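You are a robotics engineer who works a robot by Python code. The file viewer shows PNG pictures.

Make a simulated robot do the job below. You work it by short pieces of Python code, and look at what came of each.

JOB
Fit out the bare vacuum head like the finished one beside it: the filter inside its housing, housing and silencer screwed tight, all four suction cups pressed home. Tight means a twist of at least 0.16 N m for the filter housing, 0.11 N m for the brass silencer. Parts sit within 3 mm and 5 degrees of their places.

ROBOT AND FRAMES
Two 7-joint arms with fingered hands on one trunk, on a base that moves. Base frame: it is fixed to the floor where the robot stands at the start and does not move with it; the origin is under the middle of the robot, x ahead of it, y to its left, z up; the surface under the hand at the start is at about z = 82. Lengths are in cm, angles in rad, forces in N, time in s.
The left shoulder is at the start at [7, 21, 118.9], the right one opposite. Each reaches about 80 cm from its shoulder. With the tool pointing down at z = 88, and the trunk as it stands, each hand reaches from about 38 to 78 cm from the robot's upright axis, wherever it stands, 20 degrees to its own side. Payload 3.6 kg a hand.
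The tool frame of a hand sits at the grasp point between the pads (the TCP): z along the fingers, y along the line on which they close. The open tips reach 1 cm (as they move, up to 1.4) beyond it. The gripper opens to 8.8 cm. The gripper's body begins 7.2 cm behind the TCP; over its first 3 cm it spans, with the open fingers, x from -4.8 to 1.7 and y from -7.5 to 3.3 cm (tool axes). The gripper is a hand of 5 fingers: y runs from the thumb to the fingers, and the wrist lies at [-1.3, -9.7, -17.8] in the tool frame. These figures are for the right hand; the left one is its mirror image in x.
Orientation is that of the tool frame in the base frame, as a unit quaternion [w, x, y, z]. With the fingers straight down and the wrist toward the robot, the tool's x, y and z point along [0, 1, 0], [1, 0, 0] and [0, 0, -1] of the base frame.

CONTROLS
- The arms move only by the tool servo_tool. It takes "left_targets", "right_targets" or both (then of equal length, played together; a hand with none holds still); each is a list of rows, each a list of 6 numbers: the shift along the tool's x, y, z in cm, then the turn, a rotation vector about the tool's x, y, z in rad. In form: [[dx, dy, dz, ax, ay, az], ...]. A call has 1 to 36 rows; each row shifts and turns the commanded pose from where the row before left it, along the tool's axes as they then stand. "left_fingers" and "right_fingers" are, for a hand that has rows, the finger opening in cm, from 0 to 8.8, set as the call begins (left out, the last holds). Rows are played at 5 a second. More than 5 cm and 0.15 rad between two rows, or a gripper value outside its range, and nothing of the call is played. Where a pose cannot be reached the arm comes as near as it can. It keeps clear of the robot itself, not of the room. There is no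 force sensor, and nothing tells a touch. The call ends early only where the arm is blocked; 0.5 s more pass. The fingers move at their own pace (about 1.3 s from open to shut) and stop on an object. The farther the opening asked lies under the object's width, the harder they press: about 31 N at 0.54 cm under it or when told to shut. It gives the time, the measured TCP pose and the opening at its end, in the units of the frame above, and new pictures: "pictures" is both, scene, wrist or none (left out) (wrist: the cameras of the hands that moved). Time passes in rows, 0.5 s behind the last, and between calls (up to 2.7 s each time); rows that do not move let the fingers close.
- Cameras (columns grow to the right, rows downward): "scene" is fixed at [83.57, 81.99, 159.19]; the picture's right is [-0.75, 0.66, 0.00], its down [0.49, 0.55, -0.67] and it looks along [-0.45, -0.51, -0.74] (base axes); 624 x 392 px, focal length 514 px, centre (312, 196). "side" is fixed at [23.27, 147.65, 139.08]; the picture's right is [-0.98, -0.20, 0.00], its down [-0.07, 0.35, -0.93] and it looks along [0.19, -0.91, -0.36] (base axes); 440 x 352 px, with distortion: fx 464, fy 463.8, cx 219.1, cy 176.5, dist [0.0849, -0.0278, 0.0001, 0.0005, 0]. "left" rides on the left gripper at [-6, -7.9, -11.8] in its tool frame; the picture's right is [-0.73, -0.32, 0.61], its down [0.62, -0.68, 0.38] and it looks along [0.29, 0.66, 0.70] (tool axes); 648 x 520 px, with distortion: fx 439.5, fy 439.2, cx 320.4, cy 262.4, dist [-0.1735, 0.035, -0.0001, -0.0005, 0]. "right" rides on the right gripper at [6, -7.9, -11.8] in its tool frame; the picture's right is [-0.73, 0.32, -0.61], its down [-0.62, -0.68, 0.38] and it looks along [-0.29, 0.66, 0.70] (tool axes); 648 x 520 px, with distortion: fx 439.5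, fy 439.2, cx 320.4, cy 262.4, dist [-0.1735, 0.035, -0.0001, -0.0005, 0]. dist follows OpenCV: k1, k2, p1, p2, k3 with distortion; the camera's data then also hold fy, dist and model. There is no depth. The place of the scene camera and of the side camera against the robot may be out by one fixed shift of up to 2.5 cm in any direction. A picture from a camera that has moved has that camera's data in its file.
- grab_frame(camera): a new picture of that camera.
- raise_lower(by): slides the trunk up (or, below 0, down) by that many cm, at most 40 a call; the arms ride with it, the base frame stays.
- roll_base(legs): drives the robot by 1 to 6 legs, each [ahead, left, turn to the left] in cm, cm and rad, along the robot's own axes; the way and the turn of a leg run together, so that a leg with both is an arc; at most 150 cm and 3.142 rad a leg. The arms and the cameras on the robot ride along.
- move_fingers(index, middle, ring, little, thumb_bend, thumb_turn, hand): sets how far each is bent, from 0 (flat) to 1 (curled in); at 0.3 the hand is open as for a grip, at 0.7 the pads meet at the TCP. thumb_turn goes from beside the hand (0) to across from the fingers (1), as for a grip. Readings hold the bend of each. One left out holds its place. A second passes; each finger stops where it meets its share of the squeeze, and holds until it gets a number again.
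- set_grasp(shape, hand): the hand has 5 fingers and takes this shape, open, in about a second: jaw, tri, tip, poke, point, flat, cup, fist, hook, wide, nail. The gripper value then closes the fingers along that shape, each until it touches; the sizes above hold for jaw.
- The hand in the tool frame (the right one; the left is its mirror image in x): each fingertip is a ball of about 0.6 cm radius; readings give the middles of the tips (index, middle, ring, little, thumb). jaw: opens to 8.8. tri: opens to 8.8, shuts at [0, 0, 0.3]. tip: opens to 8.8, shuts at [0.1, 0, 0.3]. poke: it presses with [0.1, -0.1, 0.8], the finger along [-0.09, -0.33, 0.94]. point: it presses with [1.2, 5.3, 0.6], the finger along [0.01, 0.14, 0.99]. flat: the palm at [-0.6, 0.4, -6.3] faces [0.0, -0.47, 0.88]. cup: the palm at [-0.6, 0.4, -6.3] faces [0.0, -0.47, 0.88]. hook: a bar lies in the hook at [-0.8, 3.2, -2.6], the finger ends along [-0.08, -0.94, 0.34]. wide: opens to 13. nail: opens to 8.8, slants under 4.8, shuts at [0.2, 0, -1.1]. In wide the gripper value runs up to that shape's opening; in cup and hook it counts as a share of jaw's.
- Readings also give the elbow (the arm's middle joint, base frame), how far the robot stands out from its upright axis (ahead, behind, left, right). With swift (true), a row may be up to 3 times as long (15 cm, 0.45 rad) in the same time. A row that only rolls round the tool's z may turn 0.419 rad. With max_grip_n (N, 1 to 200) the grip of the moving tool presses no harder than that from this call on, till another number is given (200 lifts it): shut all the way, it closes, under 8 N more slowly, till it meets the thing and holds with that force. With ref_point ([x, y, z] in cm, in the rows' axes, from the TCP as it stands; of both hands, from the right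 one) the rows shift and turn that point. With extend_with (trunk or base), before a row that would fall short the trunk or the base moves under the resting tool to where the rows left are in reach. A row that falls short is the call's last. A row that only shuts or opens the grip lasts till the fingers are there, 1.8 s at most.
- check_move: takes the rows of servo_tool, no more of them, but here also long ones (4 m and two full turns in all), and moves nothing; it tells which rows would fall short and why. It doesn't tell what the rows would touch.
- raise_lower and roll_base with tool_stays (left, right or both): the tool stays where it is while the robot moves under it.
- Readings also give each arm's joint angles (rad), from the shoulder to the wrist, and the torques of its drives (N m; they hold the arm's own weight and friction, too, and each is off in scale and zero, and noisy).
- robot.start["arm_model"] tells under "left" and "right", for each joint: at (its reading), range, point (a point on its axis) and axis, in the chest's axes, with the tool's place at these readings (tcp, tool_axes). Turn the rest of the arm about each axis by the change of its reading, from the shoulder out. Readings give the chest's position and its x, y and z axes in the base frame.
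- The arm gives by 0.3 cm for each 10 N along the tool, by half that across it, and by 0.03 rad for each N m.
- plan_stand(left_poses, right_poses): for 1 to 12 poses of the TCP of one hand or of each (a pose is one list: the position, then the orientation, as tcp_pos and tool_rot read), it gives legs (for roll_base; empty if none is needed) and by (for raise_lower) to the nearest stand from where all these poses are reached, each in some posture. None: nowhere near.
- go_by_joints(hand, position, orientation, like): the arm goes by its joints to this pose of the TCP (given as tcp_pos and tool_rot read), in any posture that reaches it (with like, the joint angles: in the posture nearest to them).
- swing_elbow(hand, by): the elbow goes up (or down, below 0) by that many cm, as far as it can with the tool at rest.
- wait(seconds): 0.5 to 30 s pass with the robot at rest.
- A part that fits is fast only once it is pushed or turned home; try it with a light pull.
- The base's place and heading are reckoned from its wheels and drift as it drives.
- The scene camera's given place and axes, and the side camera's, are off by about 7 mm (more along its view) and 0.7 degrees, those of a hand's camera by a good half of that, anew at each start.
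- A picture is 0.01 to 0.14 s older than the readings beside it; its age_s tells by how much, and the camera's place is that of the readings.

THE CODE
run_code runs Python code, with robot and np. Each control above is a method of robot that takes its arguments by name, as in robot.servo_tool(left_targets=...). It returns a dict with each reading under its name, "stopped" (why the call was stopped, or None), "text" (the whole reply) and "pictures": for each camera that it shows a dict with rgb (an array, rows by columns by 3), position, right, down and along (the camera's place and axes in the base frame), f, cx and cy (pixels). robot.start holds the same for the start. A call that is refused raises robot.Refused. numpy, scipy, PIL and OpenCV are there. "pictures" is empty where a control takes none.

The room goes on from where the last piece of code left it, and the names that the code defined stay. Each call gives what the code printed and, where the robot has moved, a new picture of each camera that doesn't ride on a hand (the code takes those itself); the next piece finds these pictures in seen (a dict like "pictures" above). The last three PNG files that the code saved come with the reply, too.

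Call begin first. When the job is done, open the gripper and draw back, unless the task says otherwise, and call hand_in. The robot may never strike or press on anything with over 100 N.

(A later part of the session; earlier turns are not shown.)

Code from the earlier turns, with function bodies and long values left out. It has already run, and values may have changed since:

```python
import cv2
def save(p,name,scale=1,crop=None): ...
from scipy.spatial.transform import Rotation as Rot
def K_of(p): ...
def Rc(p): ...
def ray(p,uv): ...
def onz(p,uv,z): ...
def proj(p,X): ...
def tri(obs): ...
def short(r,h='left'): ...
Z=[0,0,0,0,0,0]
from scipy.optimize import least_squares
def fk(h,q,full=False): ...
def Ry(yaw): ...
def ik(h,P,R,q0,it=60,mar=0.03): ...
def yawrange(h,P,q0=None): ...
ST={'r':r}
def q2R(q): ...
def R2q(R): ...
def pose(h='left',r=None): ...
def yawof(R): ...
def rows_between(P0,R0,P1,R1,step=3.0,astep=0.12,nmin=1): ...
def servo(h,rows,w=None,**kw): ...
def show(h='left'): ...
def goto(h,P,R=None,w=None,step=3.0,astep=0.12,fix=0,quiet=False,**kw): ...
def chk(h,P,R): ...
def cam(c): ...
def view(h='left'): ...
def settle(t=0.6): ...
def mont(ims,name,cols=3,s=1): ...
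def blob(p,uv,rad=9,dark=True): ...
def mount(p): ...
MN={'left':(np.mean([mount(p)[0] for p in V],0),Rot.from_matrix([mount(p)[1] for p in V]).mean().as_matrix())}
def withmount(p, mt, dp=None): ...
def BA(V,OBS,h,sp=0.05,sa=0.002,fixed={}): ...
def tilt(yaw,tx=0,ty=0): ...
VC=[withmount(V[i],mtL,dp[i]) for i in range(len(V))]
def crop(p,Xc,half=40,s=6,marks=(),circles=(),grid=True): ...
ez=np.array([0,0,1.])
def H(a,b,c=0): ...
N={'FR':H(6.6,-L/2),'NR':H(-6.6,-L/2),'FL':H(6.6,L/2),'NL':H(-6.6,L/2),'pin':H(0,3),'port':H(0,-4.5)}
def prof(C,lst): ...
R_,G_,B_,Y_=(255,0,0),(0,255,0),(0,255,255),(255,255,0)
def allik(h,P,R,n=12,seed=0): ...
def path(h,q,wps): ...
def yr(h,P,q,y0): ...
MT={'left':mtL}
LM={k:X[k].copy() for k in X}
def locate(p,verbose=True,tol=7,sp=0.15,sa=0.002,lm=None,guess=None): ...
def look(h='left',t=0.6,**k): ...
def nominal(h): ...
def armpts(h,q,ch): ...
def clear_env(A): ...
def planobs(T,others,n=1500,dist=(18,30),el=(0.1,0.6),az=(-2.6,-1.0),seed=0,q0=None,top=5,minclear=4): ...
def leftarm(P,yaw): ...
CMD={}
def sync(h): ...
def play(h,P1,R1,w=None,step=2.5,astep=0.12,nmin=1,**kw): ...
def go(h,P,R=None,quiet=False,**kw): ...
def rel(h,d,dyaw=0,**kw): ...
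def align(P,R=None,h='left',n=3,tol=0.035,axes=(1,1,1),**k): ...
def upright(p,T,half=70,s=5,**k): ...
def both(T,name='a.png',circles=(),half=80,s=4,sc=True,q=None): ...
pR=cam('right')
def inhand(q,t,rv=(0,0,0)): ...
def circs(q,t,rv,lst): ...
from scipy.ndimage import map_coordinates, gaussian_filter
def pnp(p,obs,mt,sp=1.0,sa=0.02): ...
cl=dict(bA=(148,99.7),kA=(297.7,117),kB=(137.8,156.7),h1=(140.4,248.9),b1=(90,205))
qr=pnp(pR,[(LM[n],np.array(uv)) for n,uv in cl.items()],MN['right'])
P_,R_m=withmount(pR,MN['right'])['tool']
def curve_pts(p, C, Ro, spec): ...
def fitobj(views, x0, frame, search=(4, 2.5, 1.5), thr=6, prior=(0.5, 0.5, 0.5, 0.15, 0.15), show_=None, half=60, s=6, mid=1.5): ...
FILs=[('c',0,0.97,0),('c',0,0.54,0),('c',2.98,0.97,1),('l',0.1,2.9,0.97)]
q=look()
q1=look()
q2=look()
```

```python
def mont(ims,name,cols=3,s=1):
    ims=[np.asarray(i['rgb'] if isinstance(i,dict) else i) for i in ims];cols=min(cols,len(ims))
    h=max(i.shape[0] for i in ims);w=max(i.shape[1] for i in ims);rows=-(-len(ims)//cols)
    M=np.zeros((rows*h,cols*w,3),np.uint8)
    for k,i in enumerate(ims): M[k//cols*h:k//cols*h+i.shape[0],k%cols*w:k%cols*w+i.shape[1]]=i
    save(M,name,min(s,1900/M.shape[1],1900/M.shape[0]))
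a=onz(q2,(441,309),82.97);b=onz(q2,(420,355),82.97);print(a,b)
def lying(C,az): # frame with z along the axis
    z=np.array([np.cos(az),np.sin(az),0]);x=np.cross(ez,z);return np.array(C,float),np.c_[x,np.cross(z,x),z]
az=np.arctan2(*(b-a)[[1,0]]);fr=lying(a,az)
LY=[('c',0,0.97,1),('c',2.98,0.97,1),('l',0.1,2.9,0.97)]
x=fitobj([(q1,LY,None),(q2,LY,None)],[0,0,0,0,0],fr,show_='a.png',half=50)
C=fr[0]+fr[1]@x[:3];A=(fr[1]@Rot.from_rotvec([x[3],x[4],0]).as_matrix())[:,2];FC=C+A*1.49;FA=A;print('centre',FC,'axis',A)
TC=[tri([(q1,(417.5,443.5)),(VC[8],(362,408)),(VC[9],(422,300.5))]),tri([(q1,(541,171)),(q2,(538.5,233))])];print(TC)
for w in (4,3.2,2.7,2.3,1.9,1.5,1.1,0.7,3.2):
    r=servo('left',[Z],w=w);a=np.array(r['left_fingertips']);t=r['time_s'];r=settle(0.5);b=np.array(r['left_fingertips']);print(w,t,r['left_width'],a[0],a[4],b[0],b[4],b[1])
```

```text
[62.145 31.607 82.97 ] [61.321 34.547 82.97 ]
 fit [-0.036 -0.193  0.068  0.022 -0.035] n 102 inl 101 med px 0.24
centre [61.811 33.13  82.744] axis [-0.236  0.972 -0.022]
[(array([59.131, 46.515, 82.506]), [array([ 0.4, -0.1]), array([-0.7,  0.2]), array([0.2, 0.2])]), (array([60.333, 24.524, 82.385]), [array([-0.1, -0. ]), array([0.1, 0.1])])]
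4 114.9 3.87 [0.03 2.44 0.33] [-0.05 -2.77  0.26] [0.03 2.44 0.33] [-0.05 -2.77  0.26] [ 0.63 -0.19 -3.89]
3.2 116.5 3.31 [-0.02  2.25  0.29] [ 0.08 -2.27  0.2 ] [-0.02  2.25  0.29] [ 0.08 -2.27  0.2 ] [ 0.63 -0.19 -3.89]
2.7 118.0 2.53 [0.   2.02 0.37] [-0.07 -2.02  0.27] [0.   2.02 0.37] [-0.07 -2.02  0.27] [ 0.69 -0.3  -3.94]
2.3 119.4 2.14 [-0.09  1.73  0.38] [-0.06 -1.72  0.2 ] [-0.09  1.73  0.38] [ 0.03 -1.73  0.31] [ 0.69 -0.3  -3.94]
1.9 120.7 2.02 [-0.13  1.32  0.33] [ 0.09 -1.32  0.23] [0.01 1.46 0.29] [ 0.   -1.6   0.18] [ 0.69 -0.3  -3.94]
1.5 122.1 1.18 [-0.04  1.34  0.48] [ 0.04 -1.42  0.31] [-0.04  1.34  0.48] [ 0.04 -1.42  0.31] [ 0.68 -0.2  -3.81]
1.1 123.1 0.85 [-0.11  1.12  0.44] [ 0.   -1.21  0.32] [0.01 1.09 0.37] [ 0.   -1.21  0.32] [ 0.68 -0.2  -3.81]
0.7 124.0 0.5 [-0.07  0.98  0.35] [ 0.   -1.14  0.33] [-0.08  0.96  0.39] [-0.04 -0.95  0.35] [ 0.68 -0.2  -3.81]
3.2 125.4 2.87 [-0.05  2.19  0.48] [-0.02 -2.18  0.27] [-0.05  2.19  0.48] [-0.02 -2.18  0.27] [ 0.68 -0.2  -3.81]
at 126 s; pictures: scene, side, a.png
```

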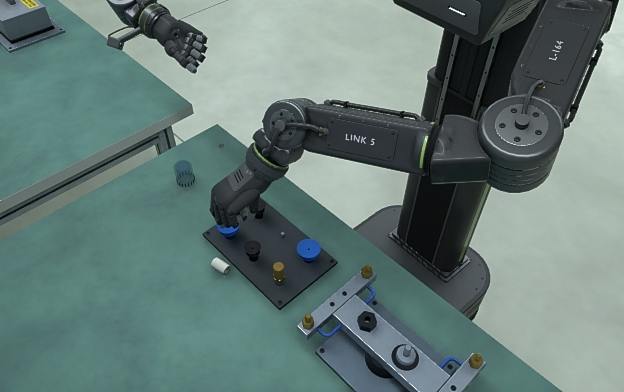

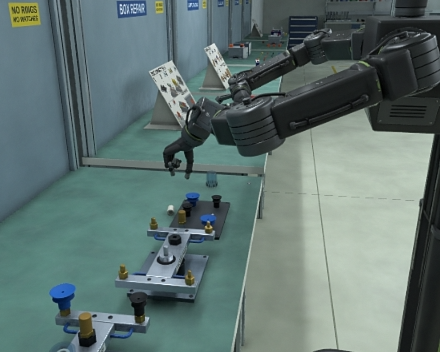

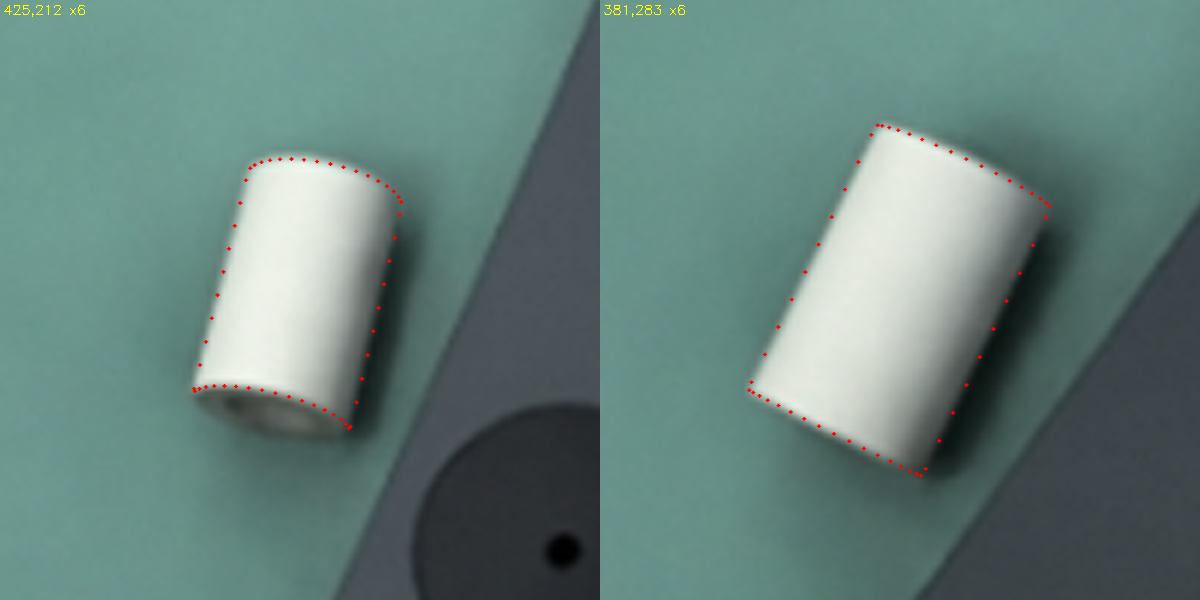

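```python
ST['r']=robot.set_grasp(shape='tri',hand='left')
Rg=tilt(0.238,0.17,0)
Tp=FC+[0,0,0.15]-Rg@np.array([0,-0.05,0.3]);print(Tp)
print(chk('left',Tp,Rg)[:200])
go('left',Tp+[0,0,8],Rg,w=3.0)
go('left',Tp+[0,0,3],Rg,step=1.5)
q=align(Tp+[0,0,3],n=2,tol=0.06);print(ST['r']['left_fingertips'])
save(q,'a.png',2)
```

```text
[61.908 33.153 83.181]
every row is in reach
left fingertips at the last pose, as now bent (base frame): [[66.7, 33.6, 82.2], [66.6, 35.0, 82.1], [61.7, 35.2, 87.9], [61.4, 36.2, 88.5], [57.2, 32.0, 84.0]]
left t 128.7 P [62.17 33.17 91.14] yaw 0.237 zaxis [-0.164 -0.044 -0.986] w 2.89 stop None
left t 130.1 P [62.11 33.16 85.93] yaw 0.235 zaxis [-0.164 -0.041 -0.986] w 3.07 stop None
  align err [-0.182  0.046  0.034] [0.002 0.004 0.001] dp [-0.056 -0.049 -0.004]
  align err [-0.008  0.026  0.073] [0.001 0.003 0.002] dp [-0.077 -0.032 -0.001]
  align err [ 0.019  0.083 -0.112] [ 0.001  0.002 -0.002] dp [ 0.001 -0.122  0.054]
[[-0.68, 2.1, 0.36], [0.77, 2.11, 0.42], [2.09, -0.59, -4.71], [3.14, -0.72, -5.24], [0.01, -2.24, 0.2]]
at 133 s; pictures: scene, side, a.png
```

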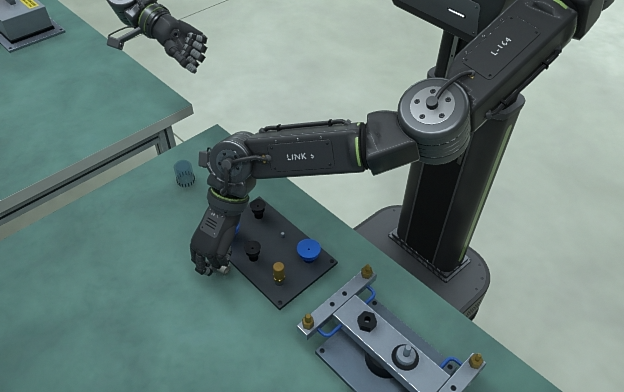

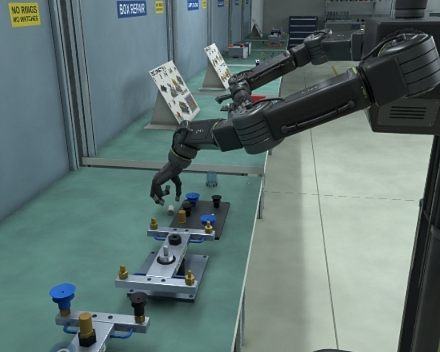

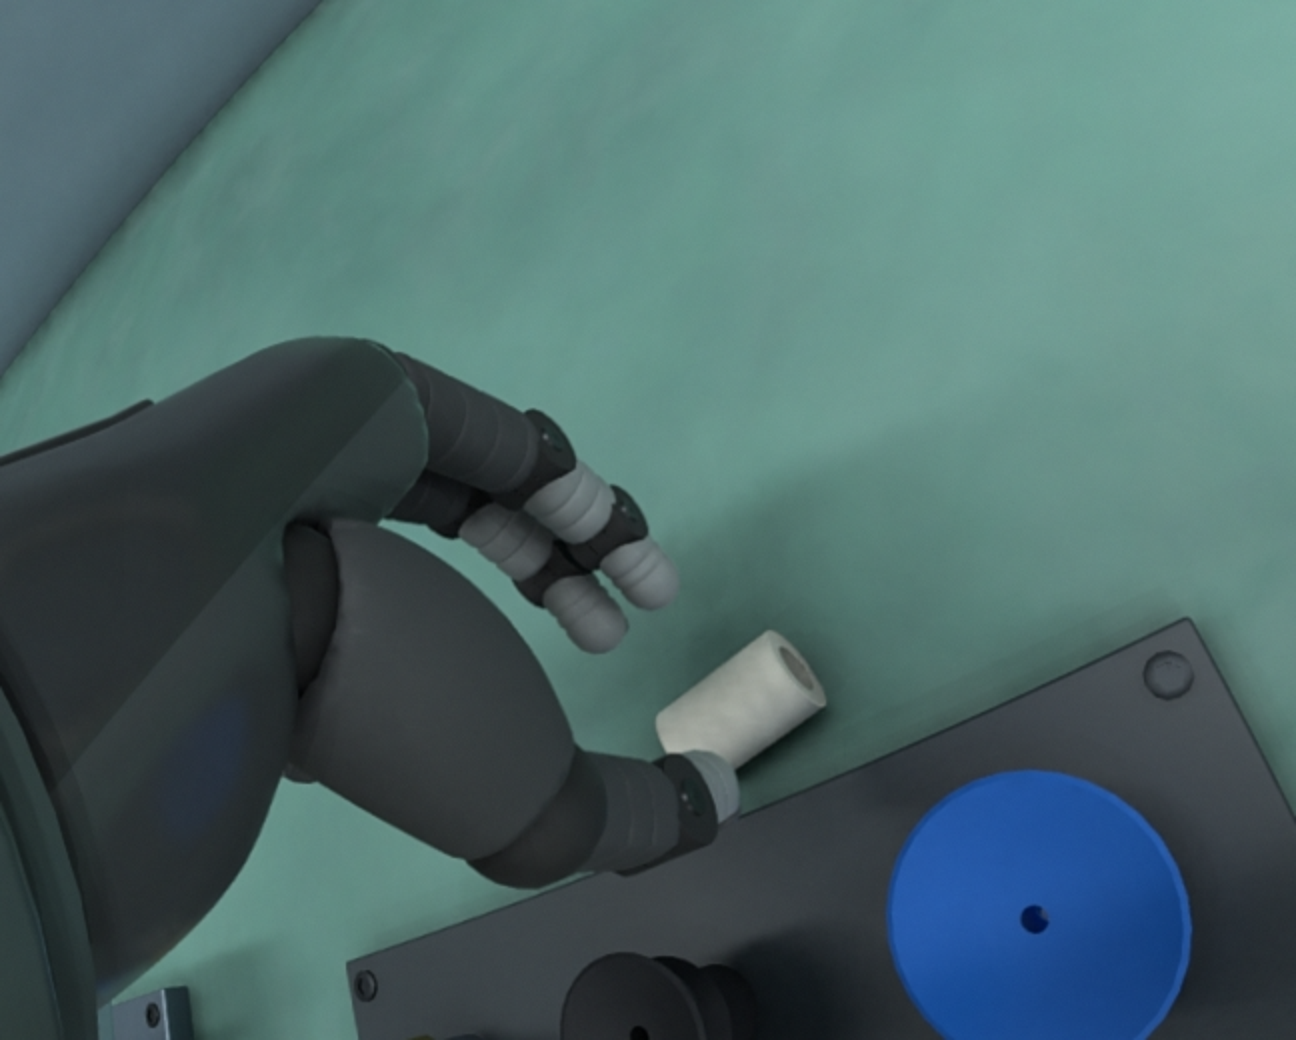

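```python
rel('left',[0,0,-3.0],step=0.8)
q=look();save(q,'a.png',2,(150,150,550,500));print(ST['r']['left_fingertips'])
r=servo('left',[Z]*3,w=1.5,max_grip_n=5);show();print(r['left_fingertips'])
q=look();save(q,'b.png',2,(150,150,550,500));print(ST['r']['left_fingertips'])
```

```text
left t 134.3 P [61.94 33.42 83.41] yaw 0.234 zaxis [-0.164 -0.043 -0.986] w 3.1 stop None
 loc left ['bA'] max px 0.00 dp [ 0.047 -0.061 -0.017] tool [62.01  33.205 83.462] z [-0.162 -0.045 -0.986] yaw 0.237
[[-0.68, 2.1, 0.36], [0.72, 2.14, 0.31], [2.09, -0.59, -4.71], [3.14, -0.72, -5.24], [0.01, -2.18, 0.33]]
left t 136.5 P [61.97 33.27 83.22] yaw 0.236 zaxis [-0.16  -0.042 -0.986] w 1.83 stop None
[[-0.68, 1.39, 0.35], [0.77, 1.28, 0.3], [2.13, -0.48, -5.29], [3.05, -0.59, -5.69], [-0.08, -1.3, 0.23]]
 loc left ['bA'] max px 0.01 dp [ 0.112 -0.102 -0.029] tool [61.98  33.23  83.283] z [-0.162 -0.041 -0.986] yaw 0.238
[[-0.68, 1.39, 0.35], [0.77, 1.28, 0.3], [2.1, -0.38, -5.45], [3.15, -0.49, -5.83], [-0.08, -1.3, 0.23]]
at 137 s; pictures: scene, side, a.png, b.png
```

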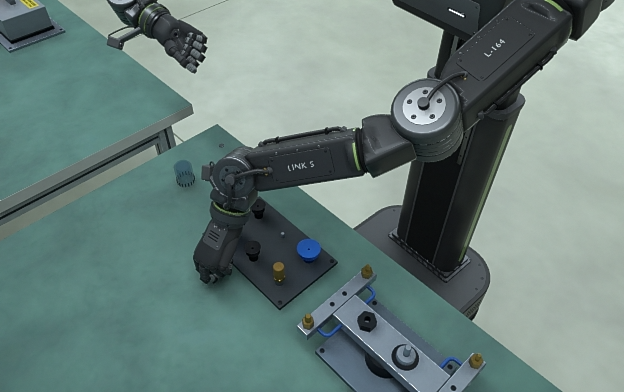

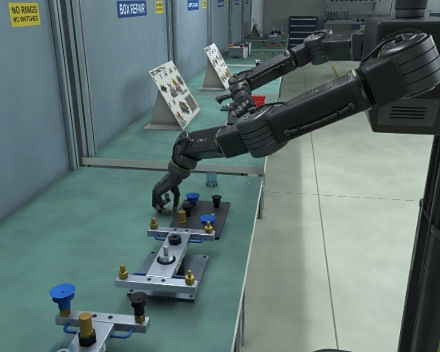

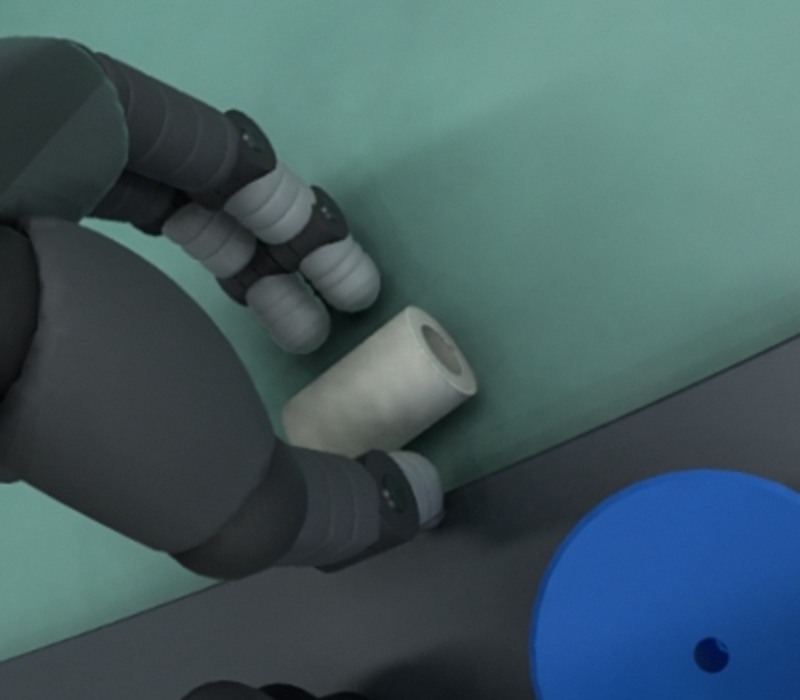

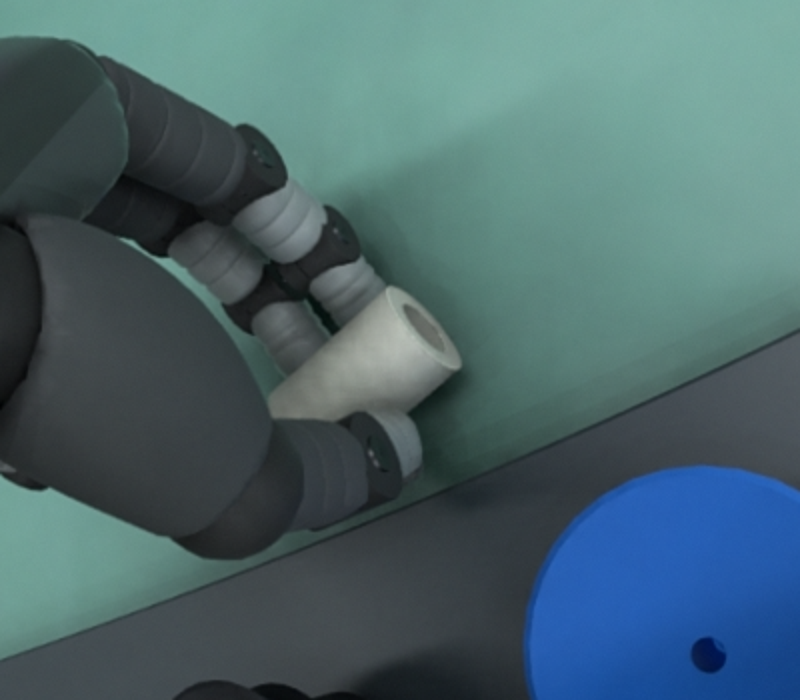

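```python
print(chk('left',CMD['left'][0]+[6,2,0.2],CMD['left'][1])[:200])
rel('left',[0,0,0.2]);rel('left',[6,2,0],step=0.6)
q=look();print(ST['r']['left_fingertips'],ST['r']['left_joint angles'])
P,R=q['tool']
fr=(P+R@np.array([-1.49,0,0.2]),R@Rot.from_rotvec([0,np.pi/2,0]).as_matrix())
LY2=[('c',0,0.97,0),('c',0,0.54,0),('l',0.1,2.9,0.97)]
x=fitobj([(q,LY2,None)],[0,0,0,0,0],fr,search=(8,5,2.5,1.5),show_='a.png',half=80)
C=fr[0]+fr[1]@x[:3];A=(fr[1]@Rot.from_rotvec([x[3],x[4],0]).as_matrix())[:,2];print(C+1.49*A,A,R.T@(C+1.49*A-P))
```

```text
left hand would fall short: row 2 (row 2: the arm is stretched; short by 2.7 cm and 0.0 rad; the last pose is in reach with the trunk moved by -5.0 cm; with extend_with the robot looks for a place fro
left t 137.9 P [62.   33.13 83.44] yaw 0.235 zaxis [-0.161 -0.04  -0.986] w 1.77 stop None
left t 139.8 P [65.26 34.41 83.42] yaw 0.234 zaxis [-0.161 -0.043 -0.986] w 1.84 stop None
 loc left [] max px 0.00 dp [0. 0. 0.] tool [65.303 34.251 83.533] z [-0.161 -0.041 -0.986] yaw 0.236
[[-0.68, 1.39, 0.35], [0.72, 1.22, 0.18], [2.1, -0.38, -5.45], [3.15, -0.49, -5.83], [-0.02, -1.36, 0.12]] [1.115, -0.222, -1.436, 0.236, 0.819, -0.864, 0.942]
 fit [-0.568  0.512  0.034  0.068  0.025] n 82 inl 77 med px 0.09
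[65.573 34.345 82.745] [-0.295  0.955  0.034] [0.03  0.411 0.73 ]
at 140 s; pictures: scene, side, a.png
```

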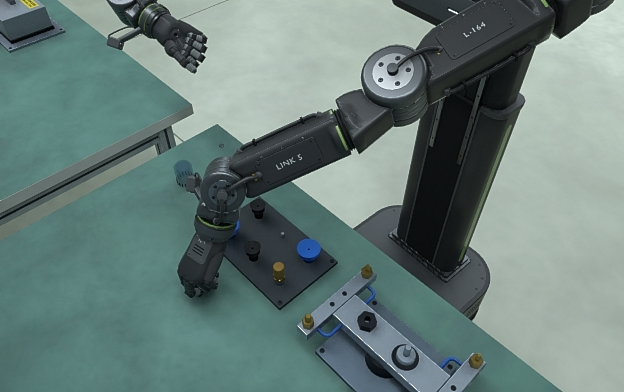

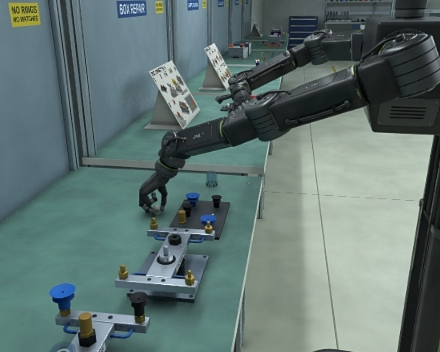

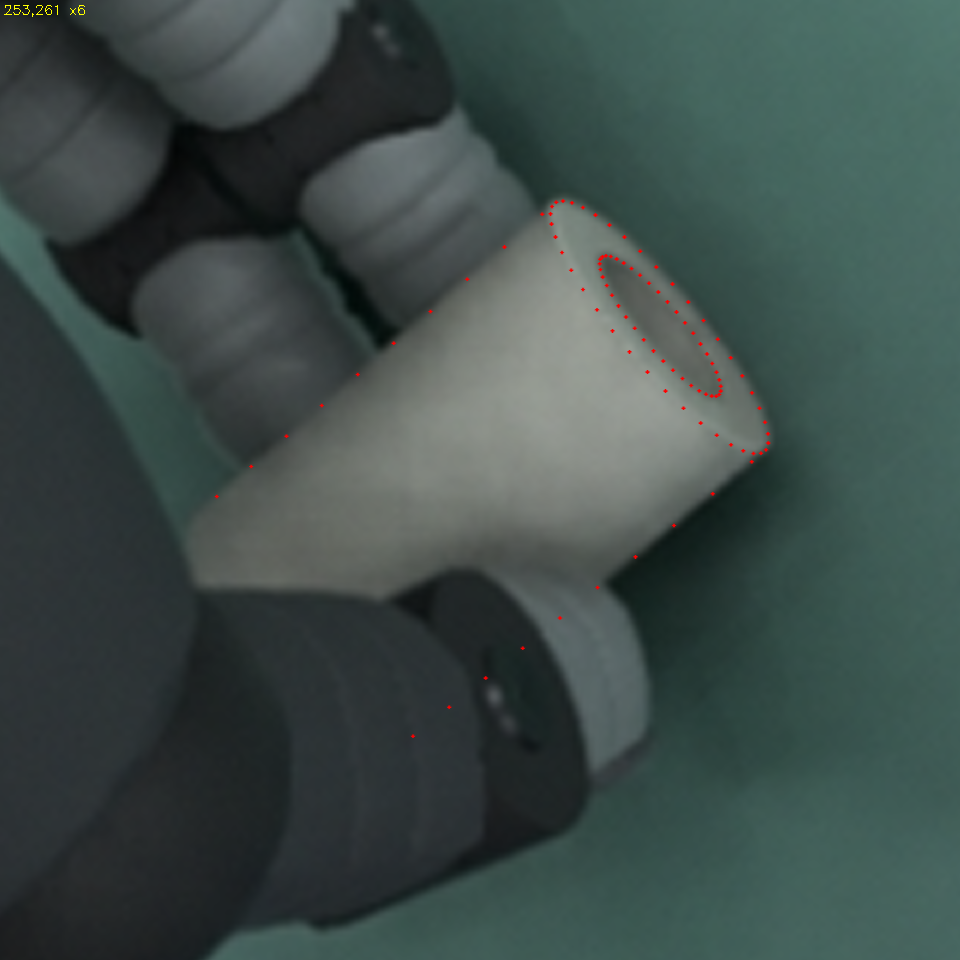

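```python
sync('left')
def ballcirc(q,Xw,rr,col):
    v=Xw-q['position'];v/=np.linalg.norm(v);a=np.cross(v,[1,0,0.3]);a/=np.linalg.norm(a);return (Xw,rr,col,np.c_[a,np.cross(v,a),v])
def tipcircs(q,view=None):
    P,R=q['tool'];return [ballcirc(view or q,P+R@np.array(q['tips'][i]),0.6,G_) for i in (0,1,4)]
ims=[]
for qq in (q,q2,VC[8]):
    P,R=qq['tool'];ims.append(crop(qq,P+R@np.array([0,-0.3,0.3]),150,2,circles=tipcircs(qq)))
mont(ims,'a.png',3)
qq=VC[8];P,R=qq['tool']
mont([crop(q2,q2['tool'][0]+q2['tool'][1]@np.array(q2['tips'][i]),40,8,circles=tipcircs(q2)) for i in(0,4)],'b.png')
```

```text
at 140 s; pictures: a.png, b.png
```

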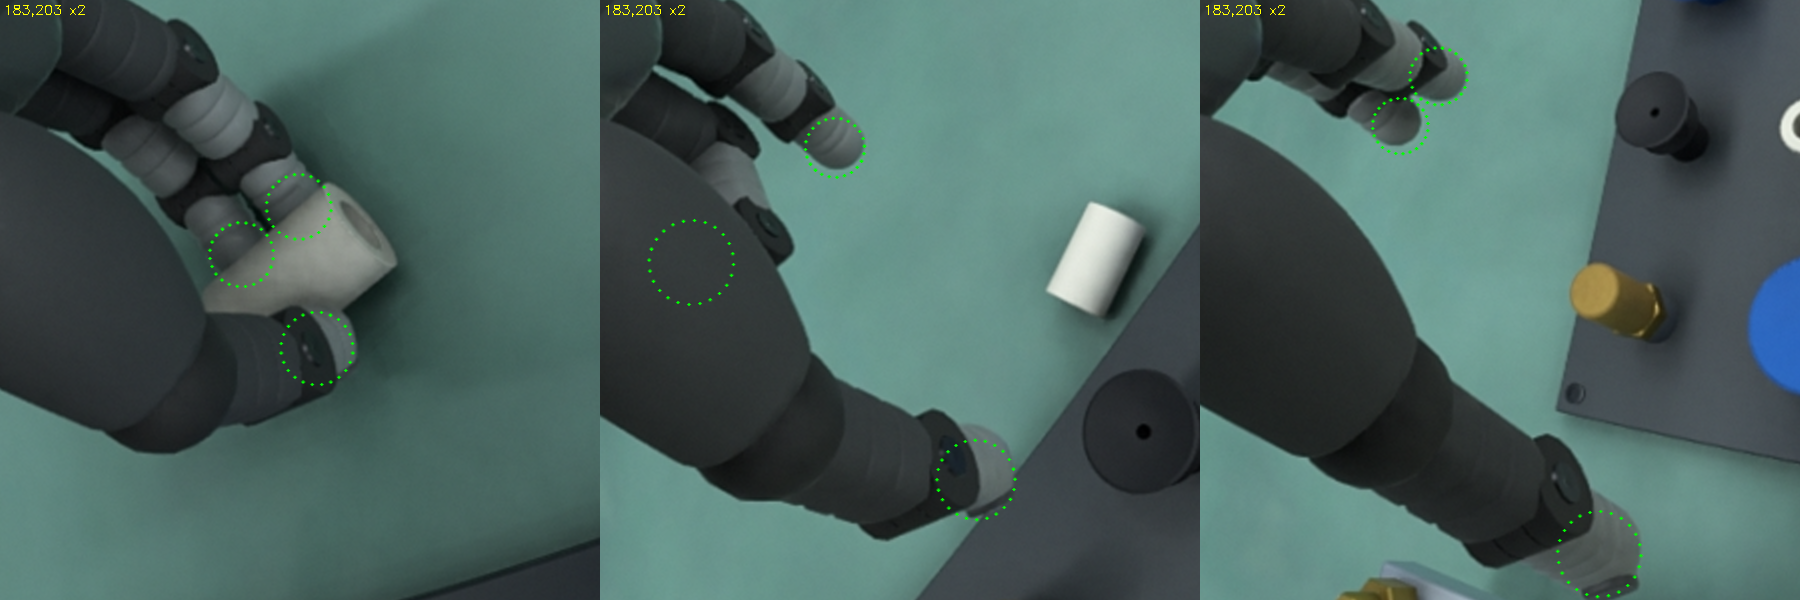

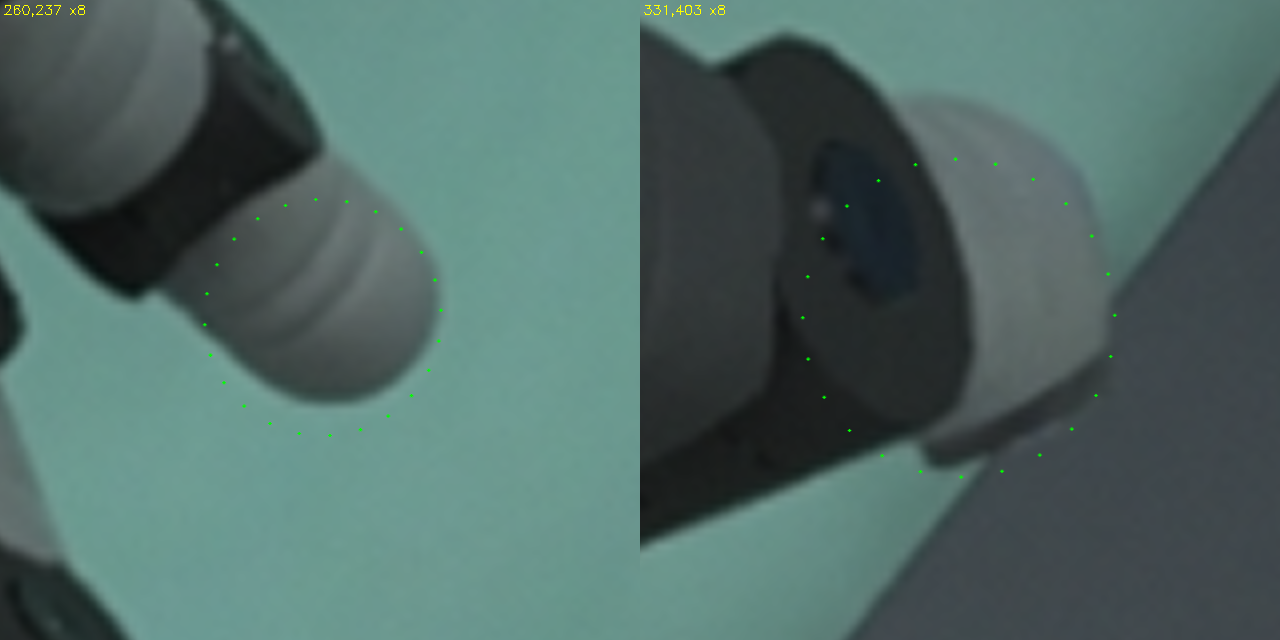

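```python
def play(h,P1,R1,w=None,step=2.5,astep=0.12,nmin=1,force=False,**kw):
    P0,R0=CMD[h];rows=rows_between(P0,R0,P1,R1,step,astep,nmin)
    if not force:
        t=robot.check_move(**{h+'_targets':rows[:36]})['text']
        if not t.startswith('every'): raise RuntimeError(t[:400])
    r=servo(h,rows,w,**kw);CMD[h]=(np.array(P1,float),R1)
    if r['stopped'] or 'short' in r['text']: print(r['text'][:300]);sync(h)
    return r
rel('left',[0.3,0,0],-0.45,astep=0.06)
rel('left',[0,0,-0.22])
servo('left',[Z]*2,w=2.3);servo('left',[Z]*2,w=3.2)
rel('left',[0,0,4],step=1)
q1=look();rel('left',[-3,4,4]);q2=look()
mont([q1,q2],'a.png',2,1.4)
```

```text
left t 142.5 P [65.62 34.38 83.48] yaw -0.209 zaxis [-0.163  0.04  -0.986] w 1.78 stop None
left t 143.2 P [65.58 34.3  83.1 ] yaw -0.214 zaxis [-0.163  0.043 -0.986] w 1.78 stop None
left t 147.4 P [65.44 34.34 87.18] yaw -0.214 zaxis [-0.166  0.041 -0.985] w 3.28 stop None
 loc left [] max px 0.00 dp [0. 0. 0.] tool [65.544 34.355 87.184] z [-0.164  0.039 -0.986] yaw -0.213
left t 149.0 P [62.48 38.28 90.98] yaw -0.215 zaxis [-0.165  0.036 -0.986] w 3.28 stop None
 loc left ['kB'] max px 0.01 dp [-0.111 -0.151 -0.015] tool [62.336 38.236 91.101] z [-0.168  0.038 -0.985] yaw -0.215
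at 150 s; pictures: scene, side, a.png
```

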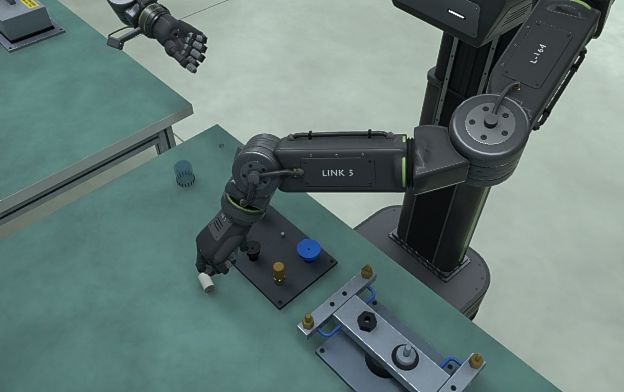

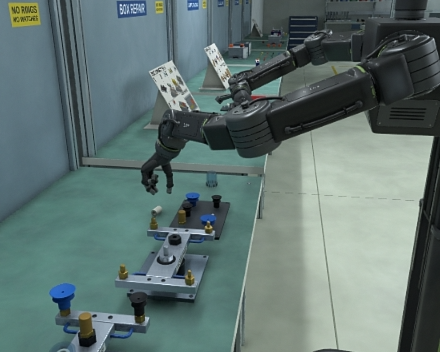

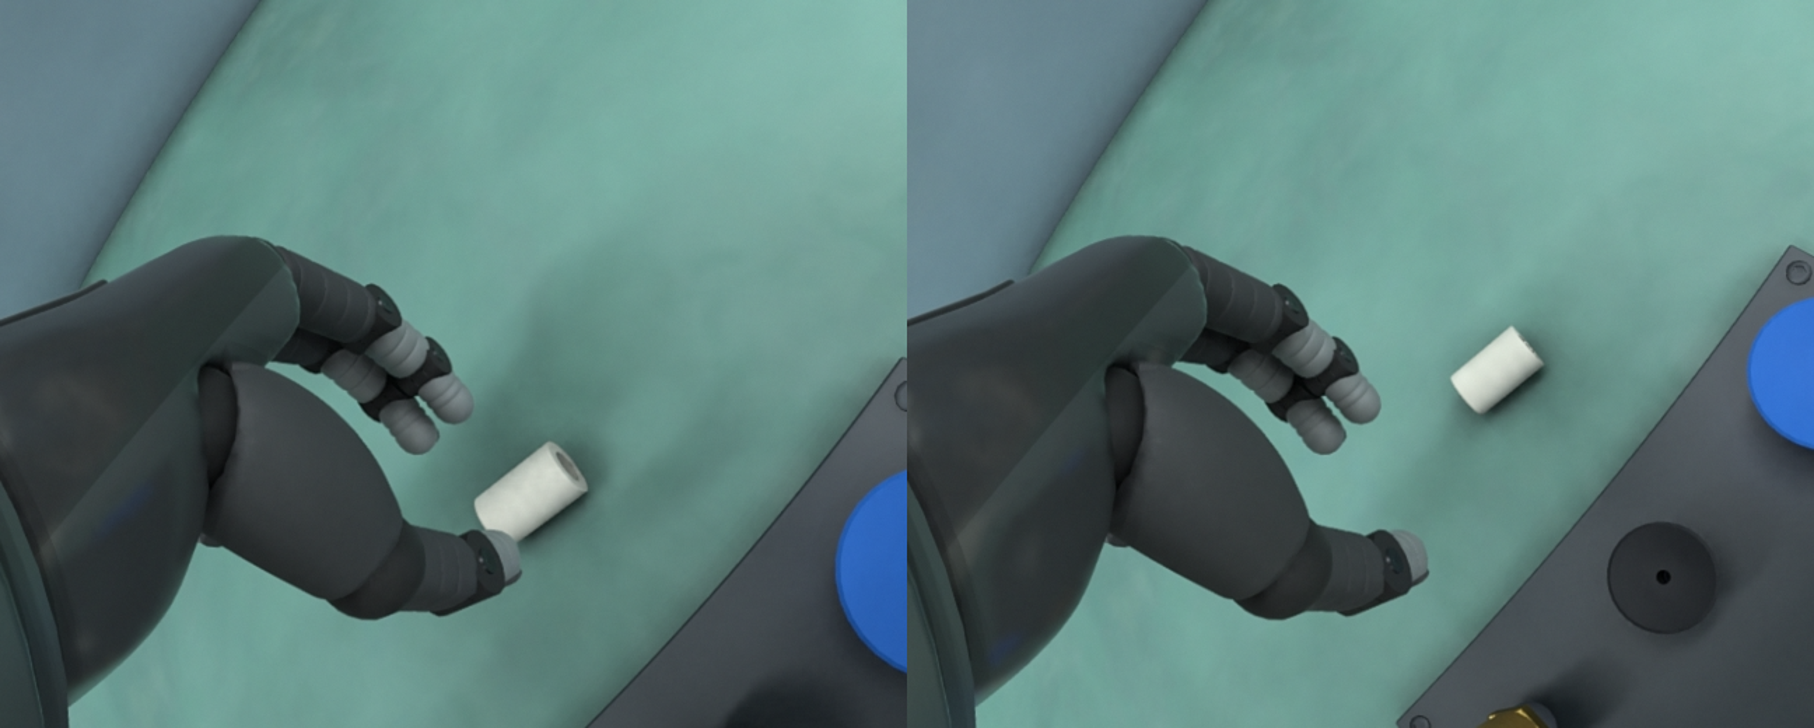

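```python
def fitlying(qs,ua,ub,name=None):
    a=onz(qs[-1],ua,82.77);b=onz(qs[-1],ub,82.77);az=np.arctan2(*(b-a)[[1,0]]);fr=lying((a+b)/2-1.49*np.array([np.cos(az),np.sin(az),0]),az)
    x=fitobj([(q,LY,None) for q in qs],[0,0,0,0,0],fr,show_=name,half=50,search=(6,3,1.5),prior=(0.5,0.05,0.5,0.005,0.2))
    C=fr[0]+fr[1]@x[:3];A=(fr[1]@Rot.from_rotvec([x[3],x[4],0]).as_matrix())[:,2];return C+A*1.49,A
FC,FA=fitlying([q1,q2],(1528/1.4-648,347/1.4),(1466/1.4-648,394/1.4),'b.png');print(FC,FA)
rel('left',[-2,0,10])
def trunk(by):
    ST['r']=robot.raise_lower(by=by)
    for h in CMD: CMD[h]=(CMD[h][0]+[0,0,by],CMD[h][1])
rel('right',[0,0,6]);trunk(-6)
ST['r']=robot.set_grasp(shape='tip',hand='left')
psi=np.arctan2(-FA[0],FA[1]);Rg=tilt(psi,0,-0.62)
Tp=FC+0.15*FA-Rg@np.array([0,0.05,0.3]);print(psi,Tp)
go('left',Tp+[0,0,10],Rg,w=3.2)
go('left',Tp+[0,0,3],Rg,step=1.5)
q=look();save(q,'a.png',2);print(ST['r']['left_fingertips'],ST['r']['left_joint angles'])
```

```text
fit [-0.087  0.205 -0.055 -0.044  0.062] n 71 inl 59 med px 0.26
[65.504 34.255 83.04 ] [0.178 0.983 0.044]
left t 151.1 P [ 60.52  38.12 101.14] yaw -0.215 zaxis [-0.166  0.038 -0.985] w 3.28 stop None
right t 152.8 P [ 47.59   9.8  113.9 ] yaw 2.653 zaxis [0.196 0.948 0.252] w 0.02 stop None
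-0.17863275757427075 [65.513 34.583 83.29 ]
left t 157.0 P [65.55 34.42 93.18] yaw -0.177 zaxis [-0.107 -0.569 -0.815] w 3.08 stop None
left t 158.5 P [65.51 34.47 86.52] yaw -0.178 zaxis [-0.108 -0.568 -0.816] w 3.08 stop None
 loc left ['bA'] max px 0.01 dp [-0.007  0.122 -0.069] tool [65.516 34.575 86.402] z [-0.108 -0.569 -0.816] yaw -0.180
[[-0.14, 2.14, 0.29], [0.73, -0.3, -3.98], [2.17, -0.55, -4.62], [3.07, -0.73, -5.22], [0.01, -2.25, 0.28]] [1.004, 0.333, -1.196, 0.991, 1.365, -0.595, 0.435]
at 159 s; pictures: scene, side, b.png, a.png
```

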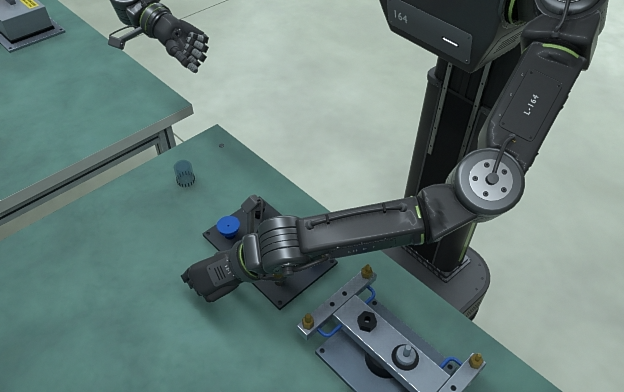

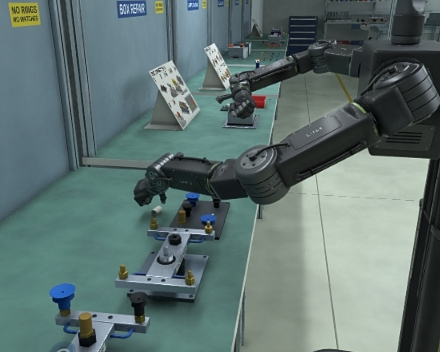

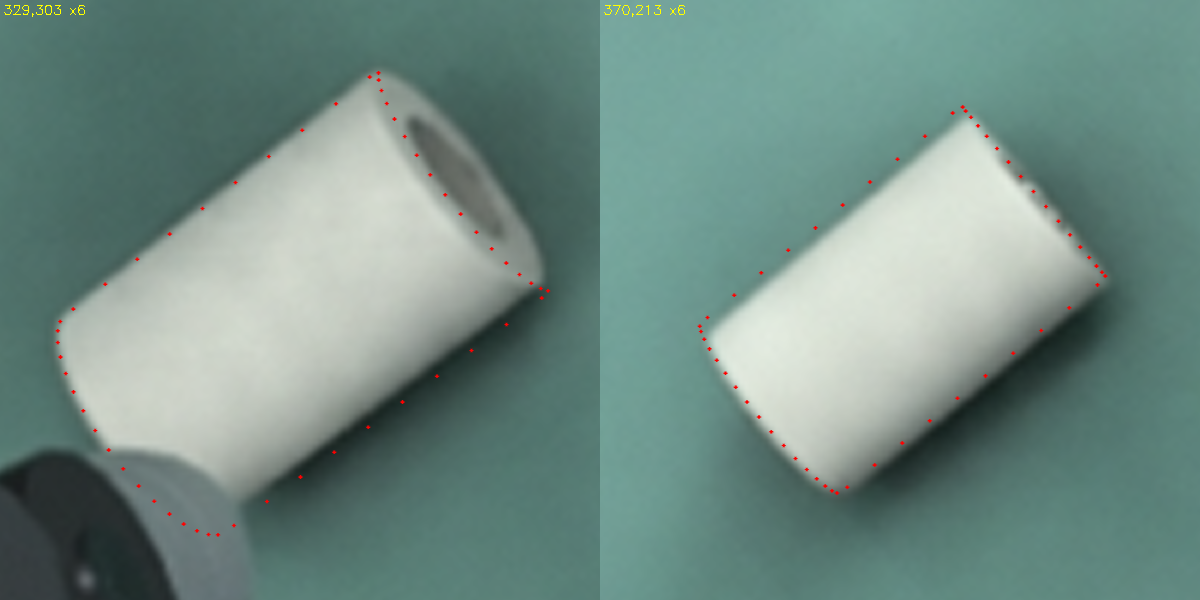

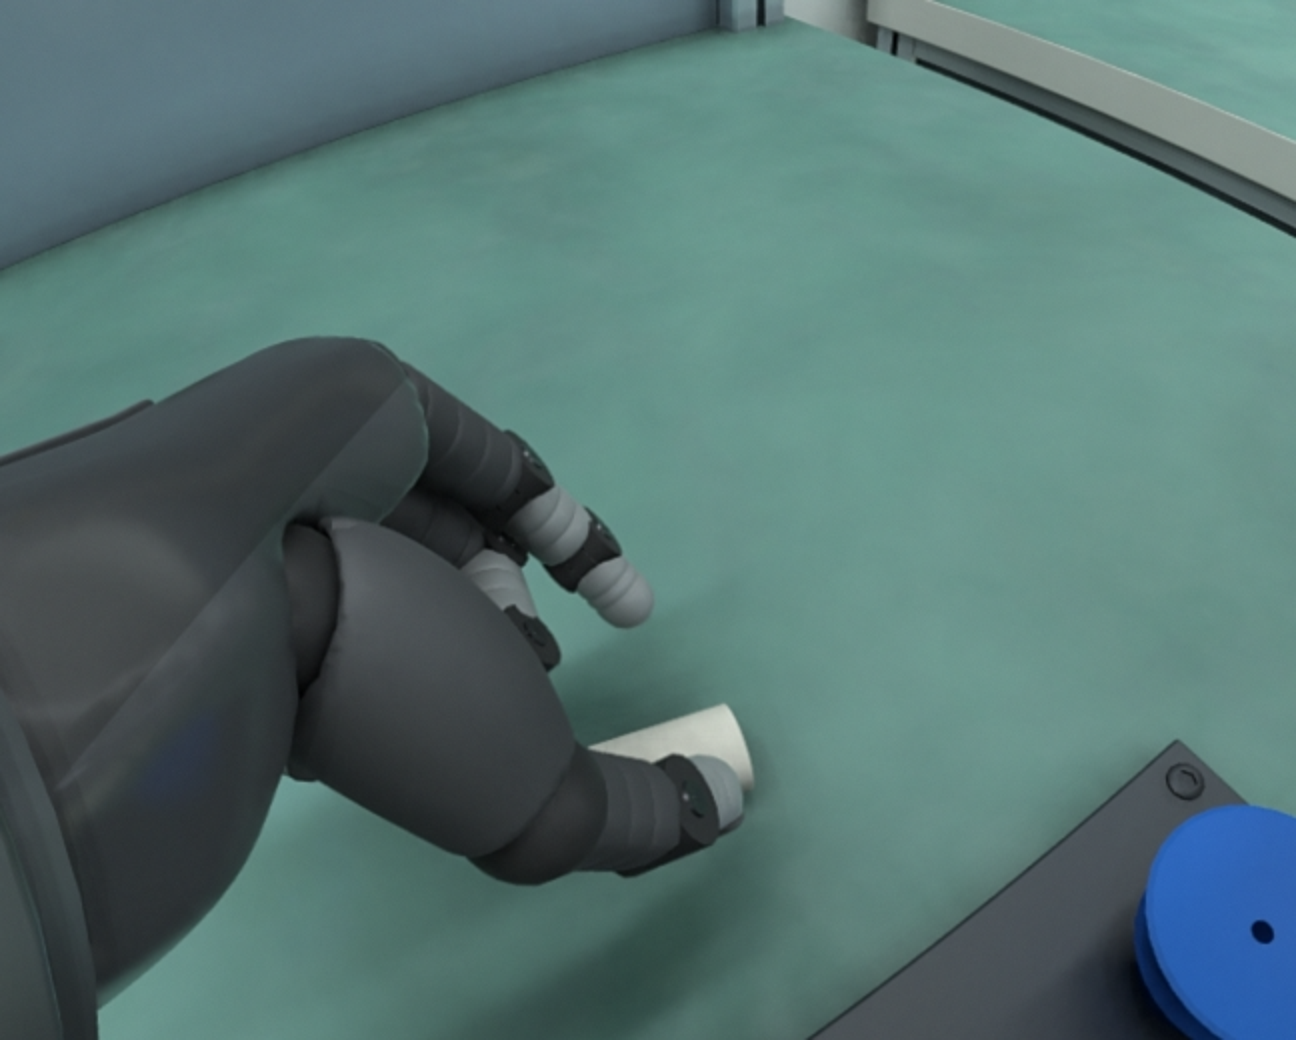

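```python
print(ST['r']['left_elbow'])
FC0=FC.copy();FC0[2]=82.76
for qq in (q1,q2,q):
    fr=lying(FC0-1.49*np.r_[FA[:2],0],np.arctan2(FA[1],FA[0]))
    x=fitobj([(qq,[('c',0,0.97,1),('c',0,0.97,-1),('c',2.98,0.97,1),('l',0.1,2.9,0.97)],None)],[0,0,0,0,0],fr,show_='b.png',half=60,search=(8,5,3,1.5),prior=(0.5,0.002,0.5,0.0005,0.2))
    C=fr[0]+fr[1]@x[:3];A=(fr[1]@Rot.from_rotvec([x[3],x[4],0]).as_matrix())[:,2];print(C+1.49*A,A)
FC=C+1.49*A
Tp=FC+0.15*FA*[1,1,0]-Rg@np.array([0,0.05,0.3])+[0,0,0.03];print(Tp)
rel('left',Tp-q['tool'][0]+[0,0,1.0],step=0.8)
q=look();save(q,'a.png',2)
```

```text
[32.96, 61.35, 106.42]
 fit [-0.134 -0.     0.118 -0.    -0.003] n 60 inl 49 med px 0.43
[65.662 34.348 82.76 ] [0.181 0.983 0.   ]
 fit [-0.041 -0.     0.033 -0.    -0.003] n 64 inl 52 med px 0.36
[65.555 34.28  82.76 ] [0.18  0.984 0.   ]
 fit [-0.108 -0.     0.078 -0.    -0.015] n 39 inl 35 med px 0.18
[65.647 34.309 82.76 ] [0.193 0.981 0.   ]
[65.655 34.637 83.034]
left t 160.1 P [65.52 34.58 83.94] yaw -0.178 zaxis [-0.108 -0.568 -0.816] w 3.08 stop None
 loc left [] max px 0.00 dp [0. 0. 0.] tool [65.566 34.452 84.084] z [-0.106 -0.569 -0.815] yaw -0.179
at 161 s; pictures: scene, side, b.png, a.png
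```

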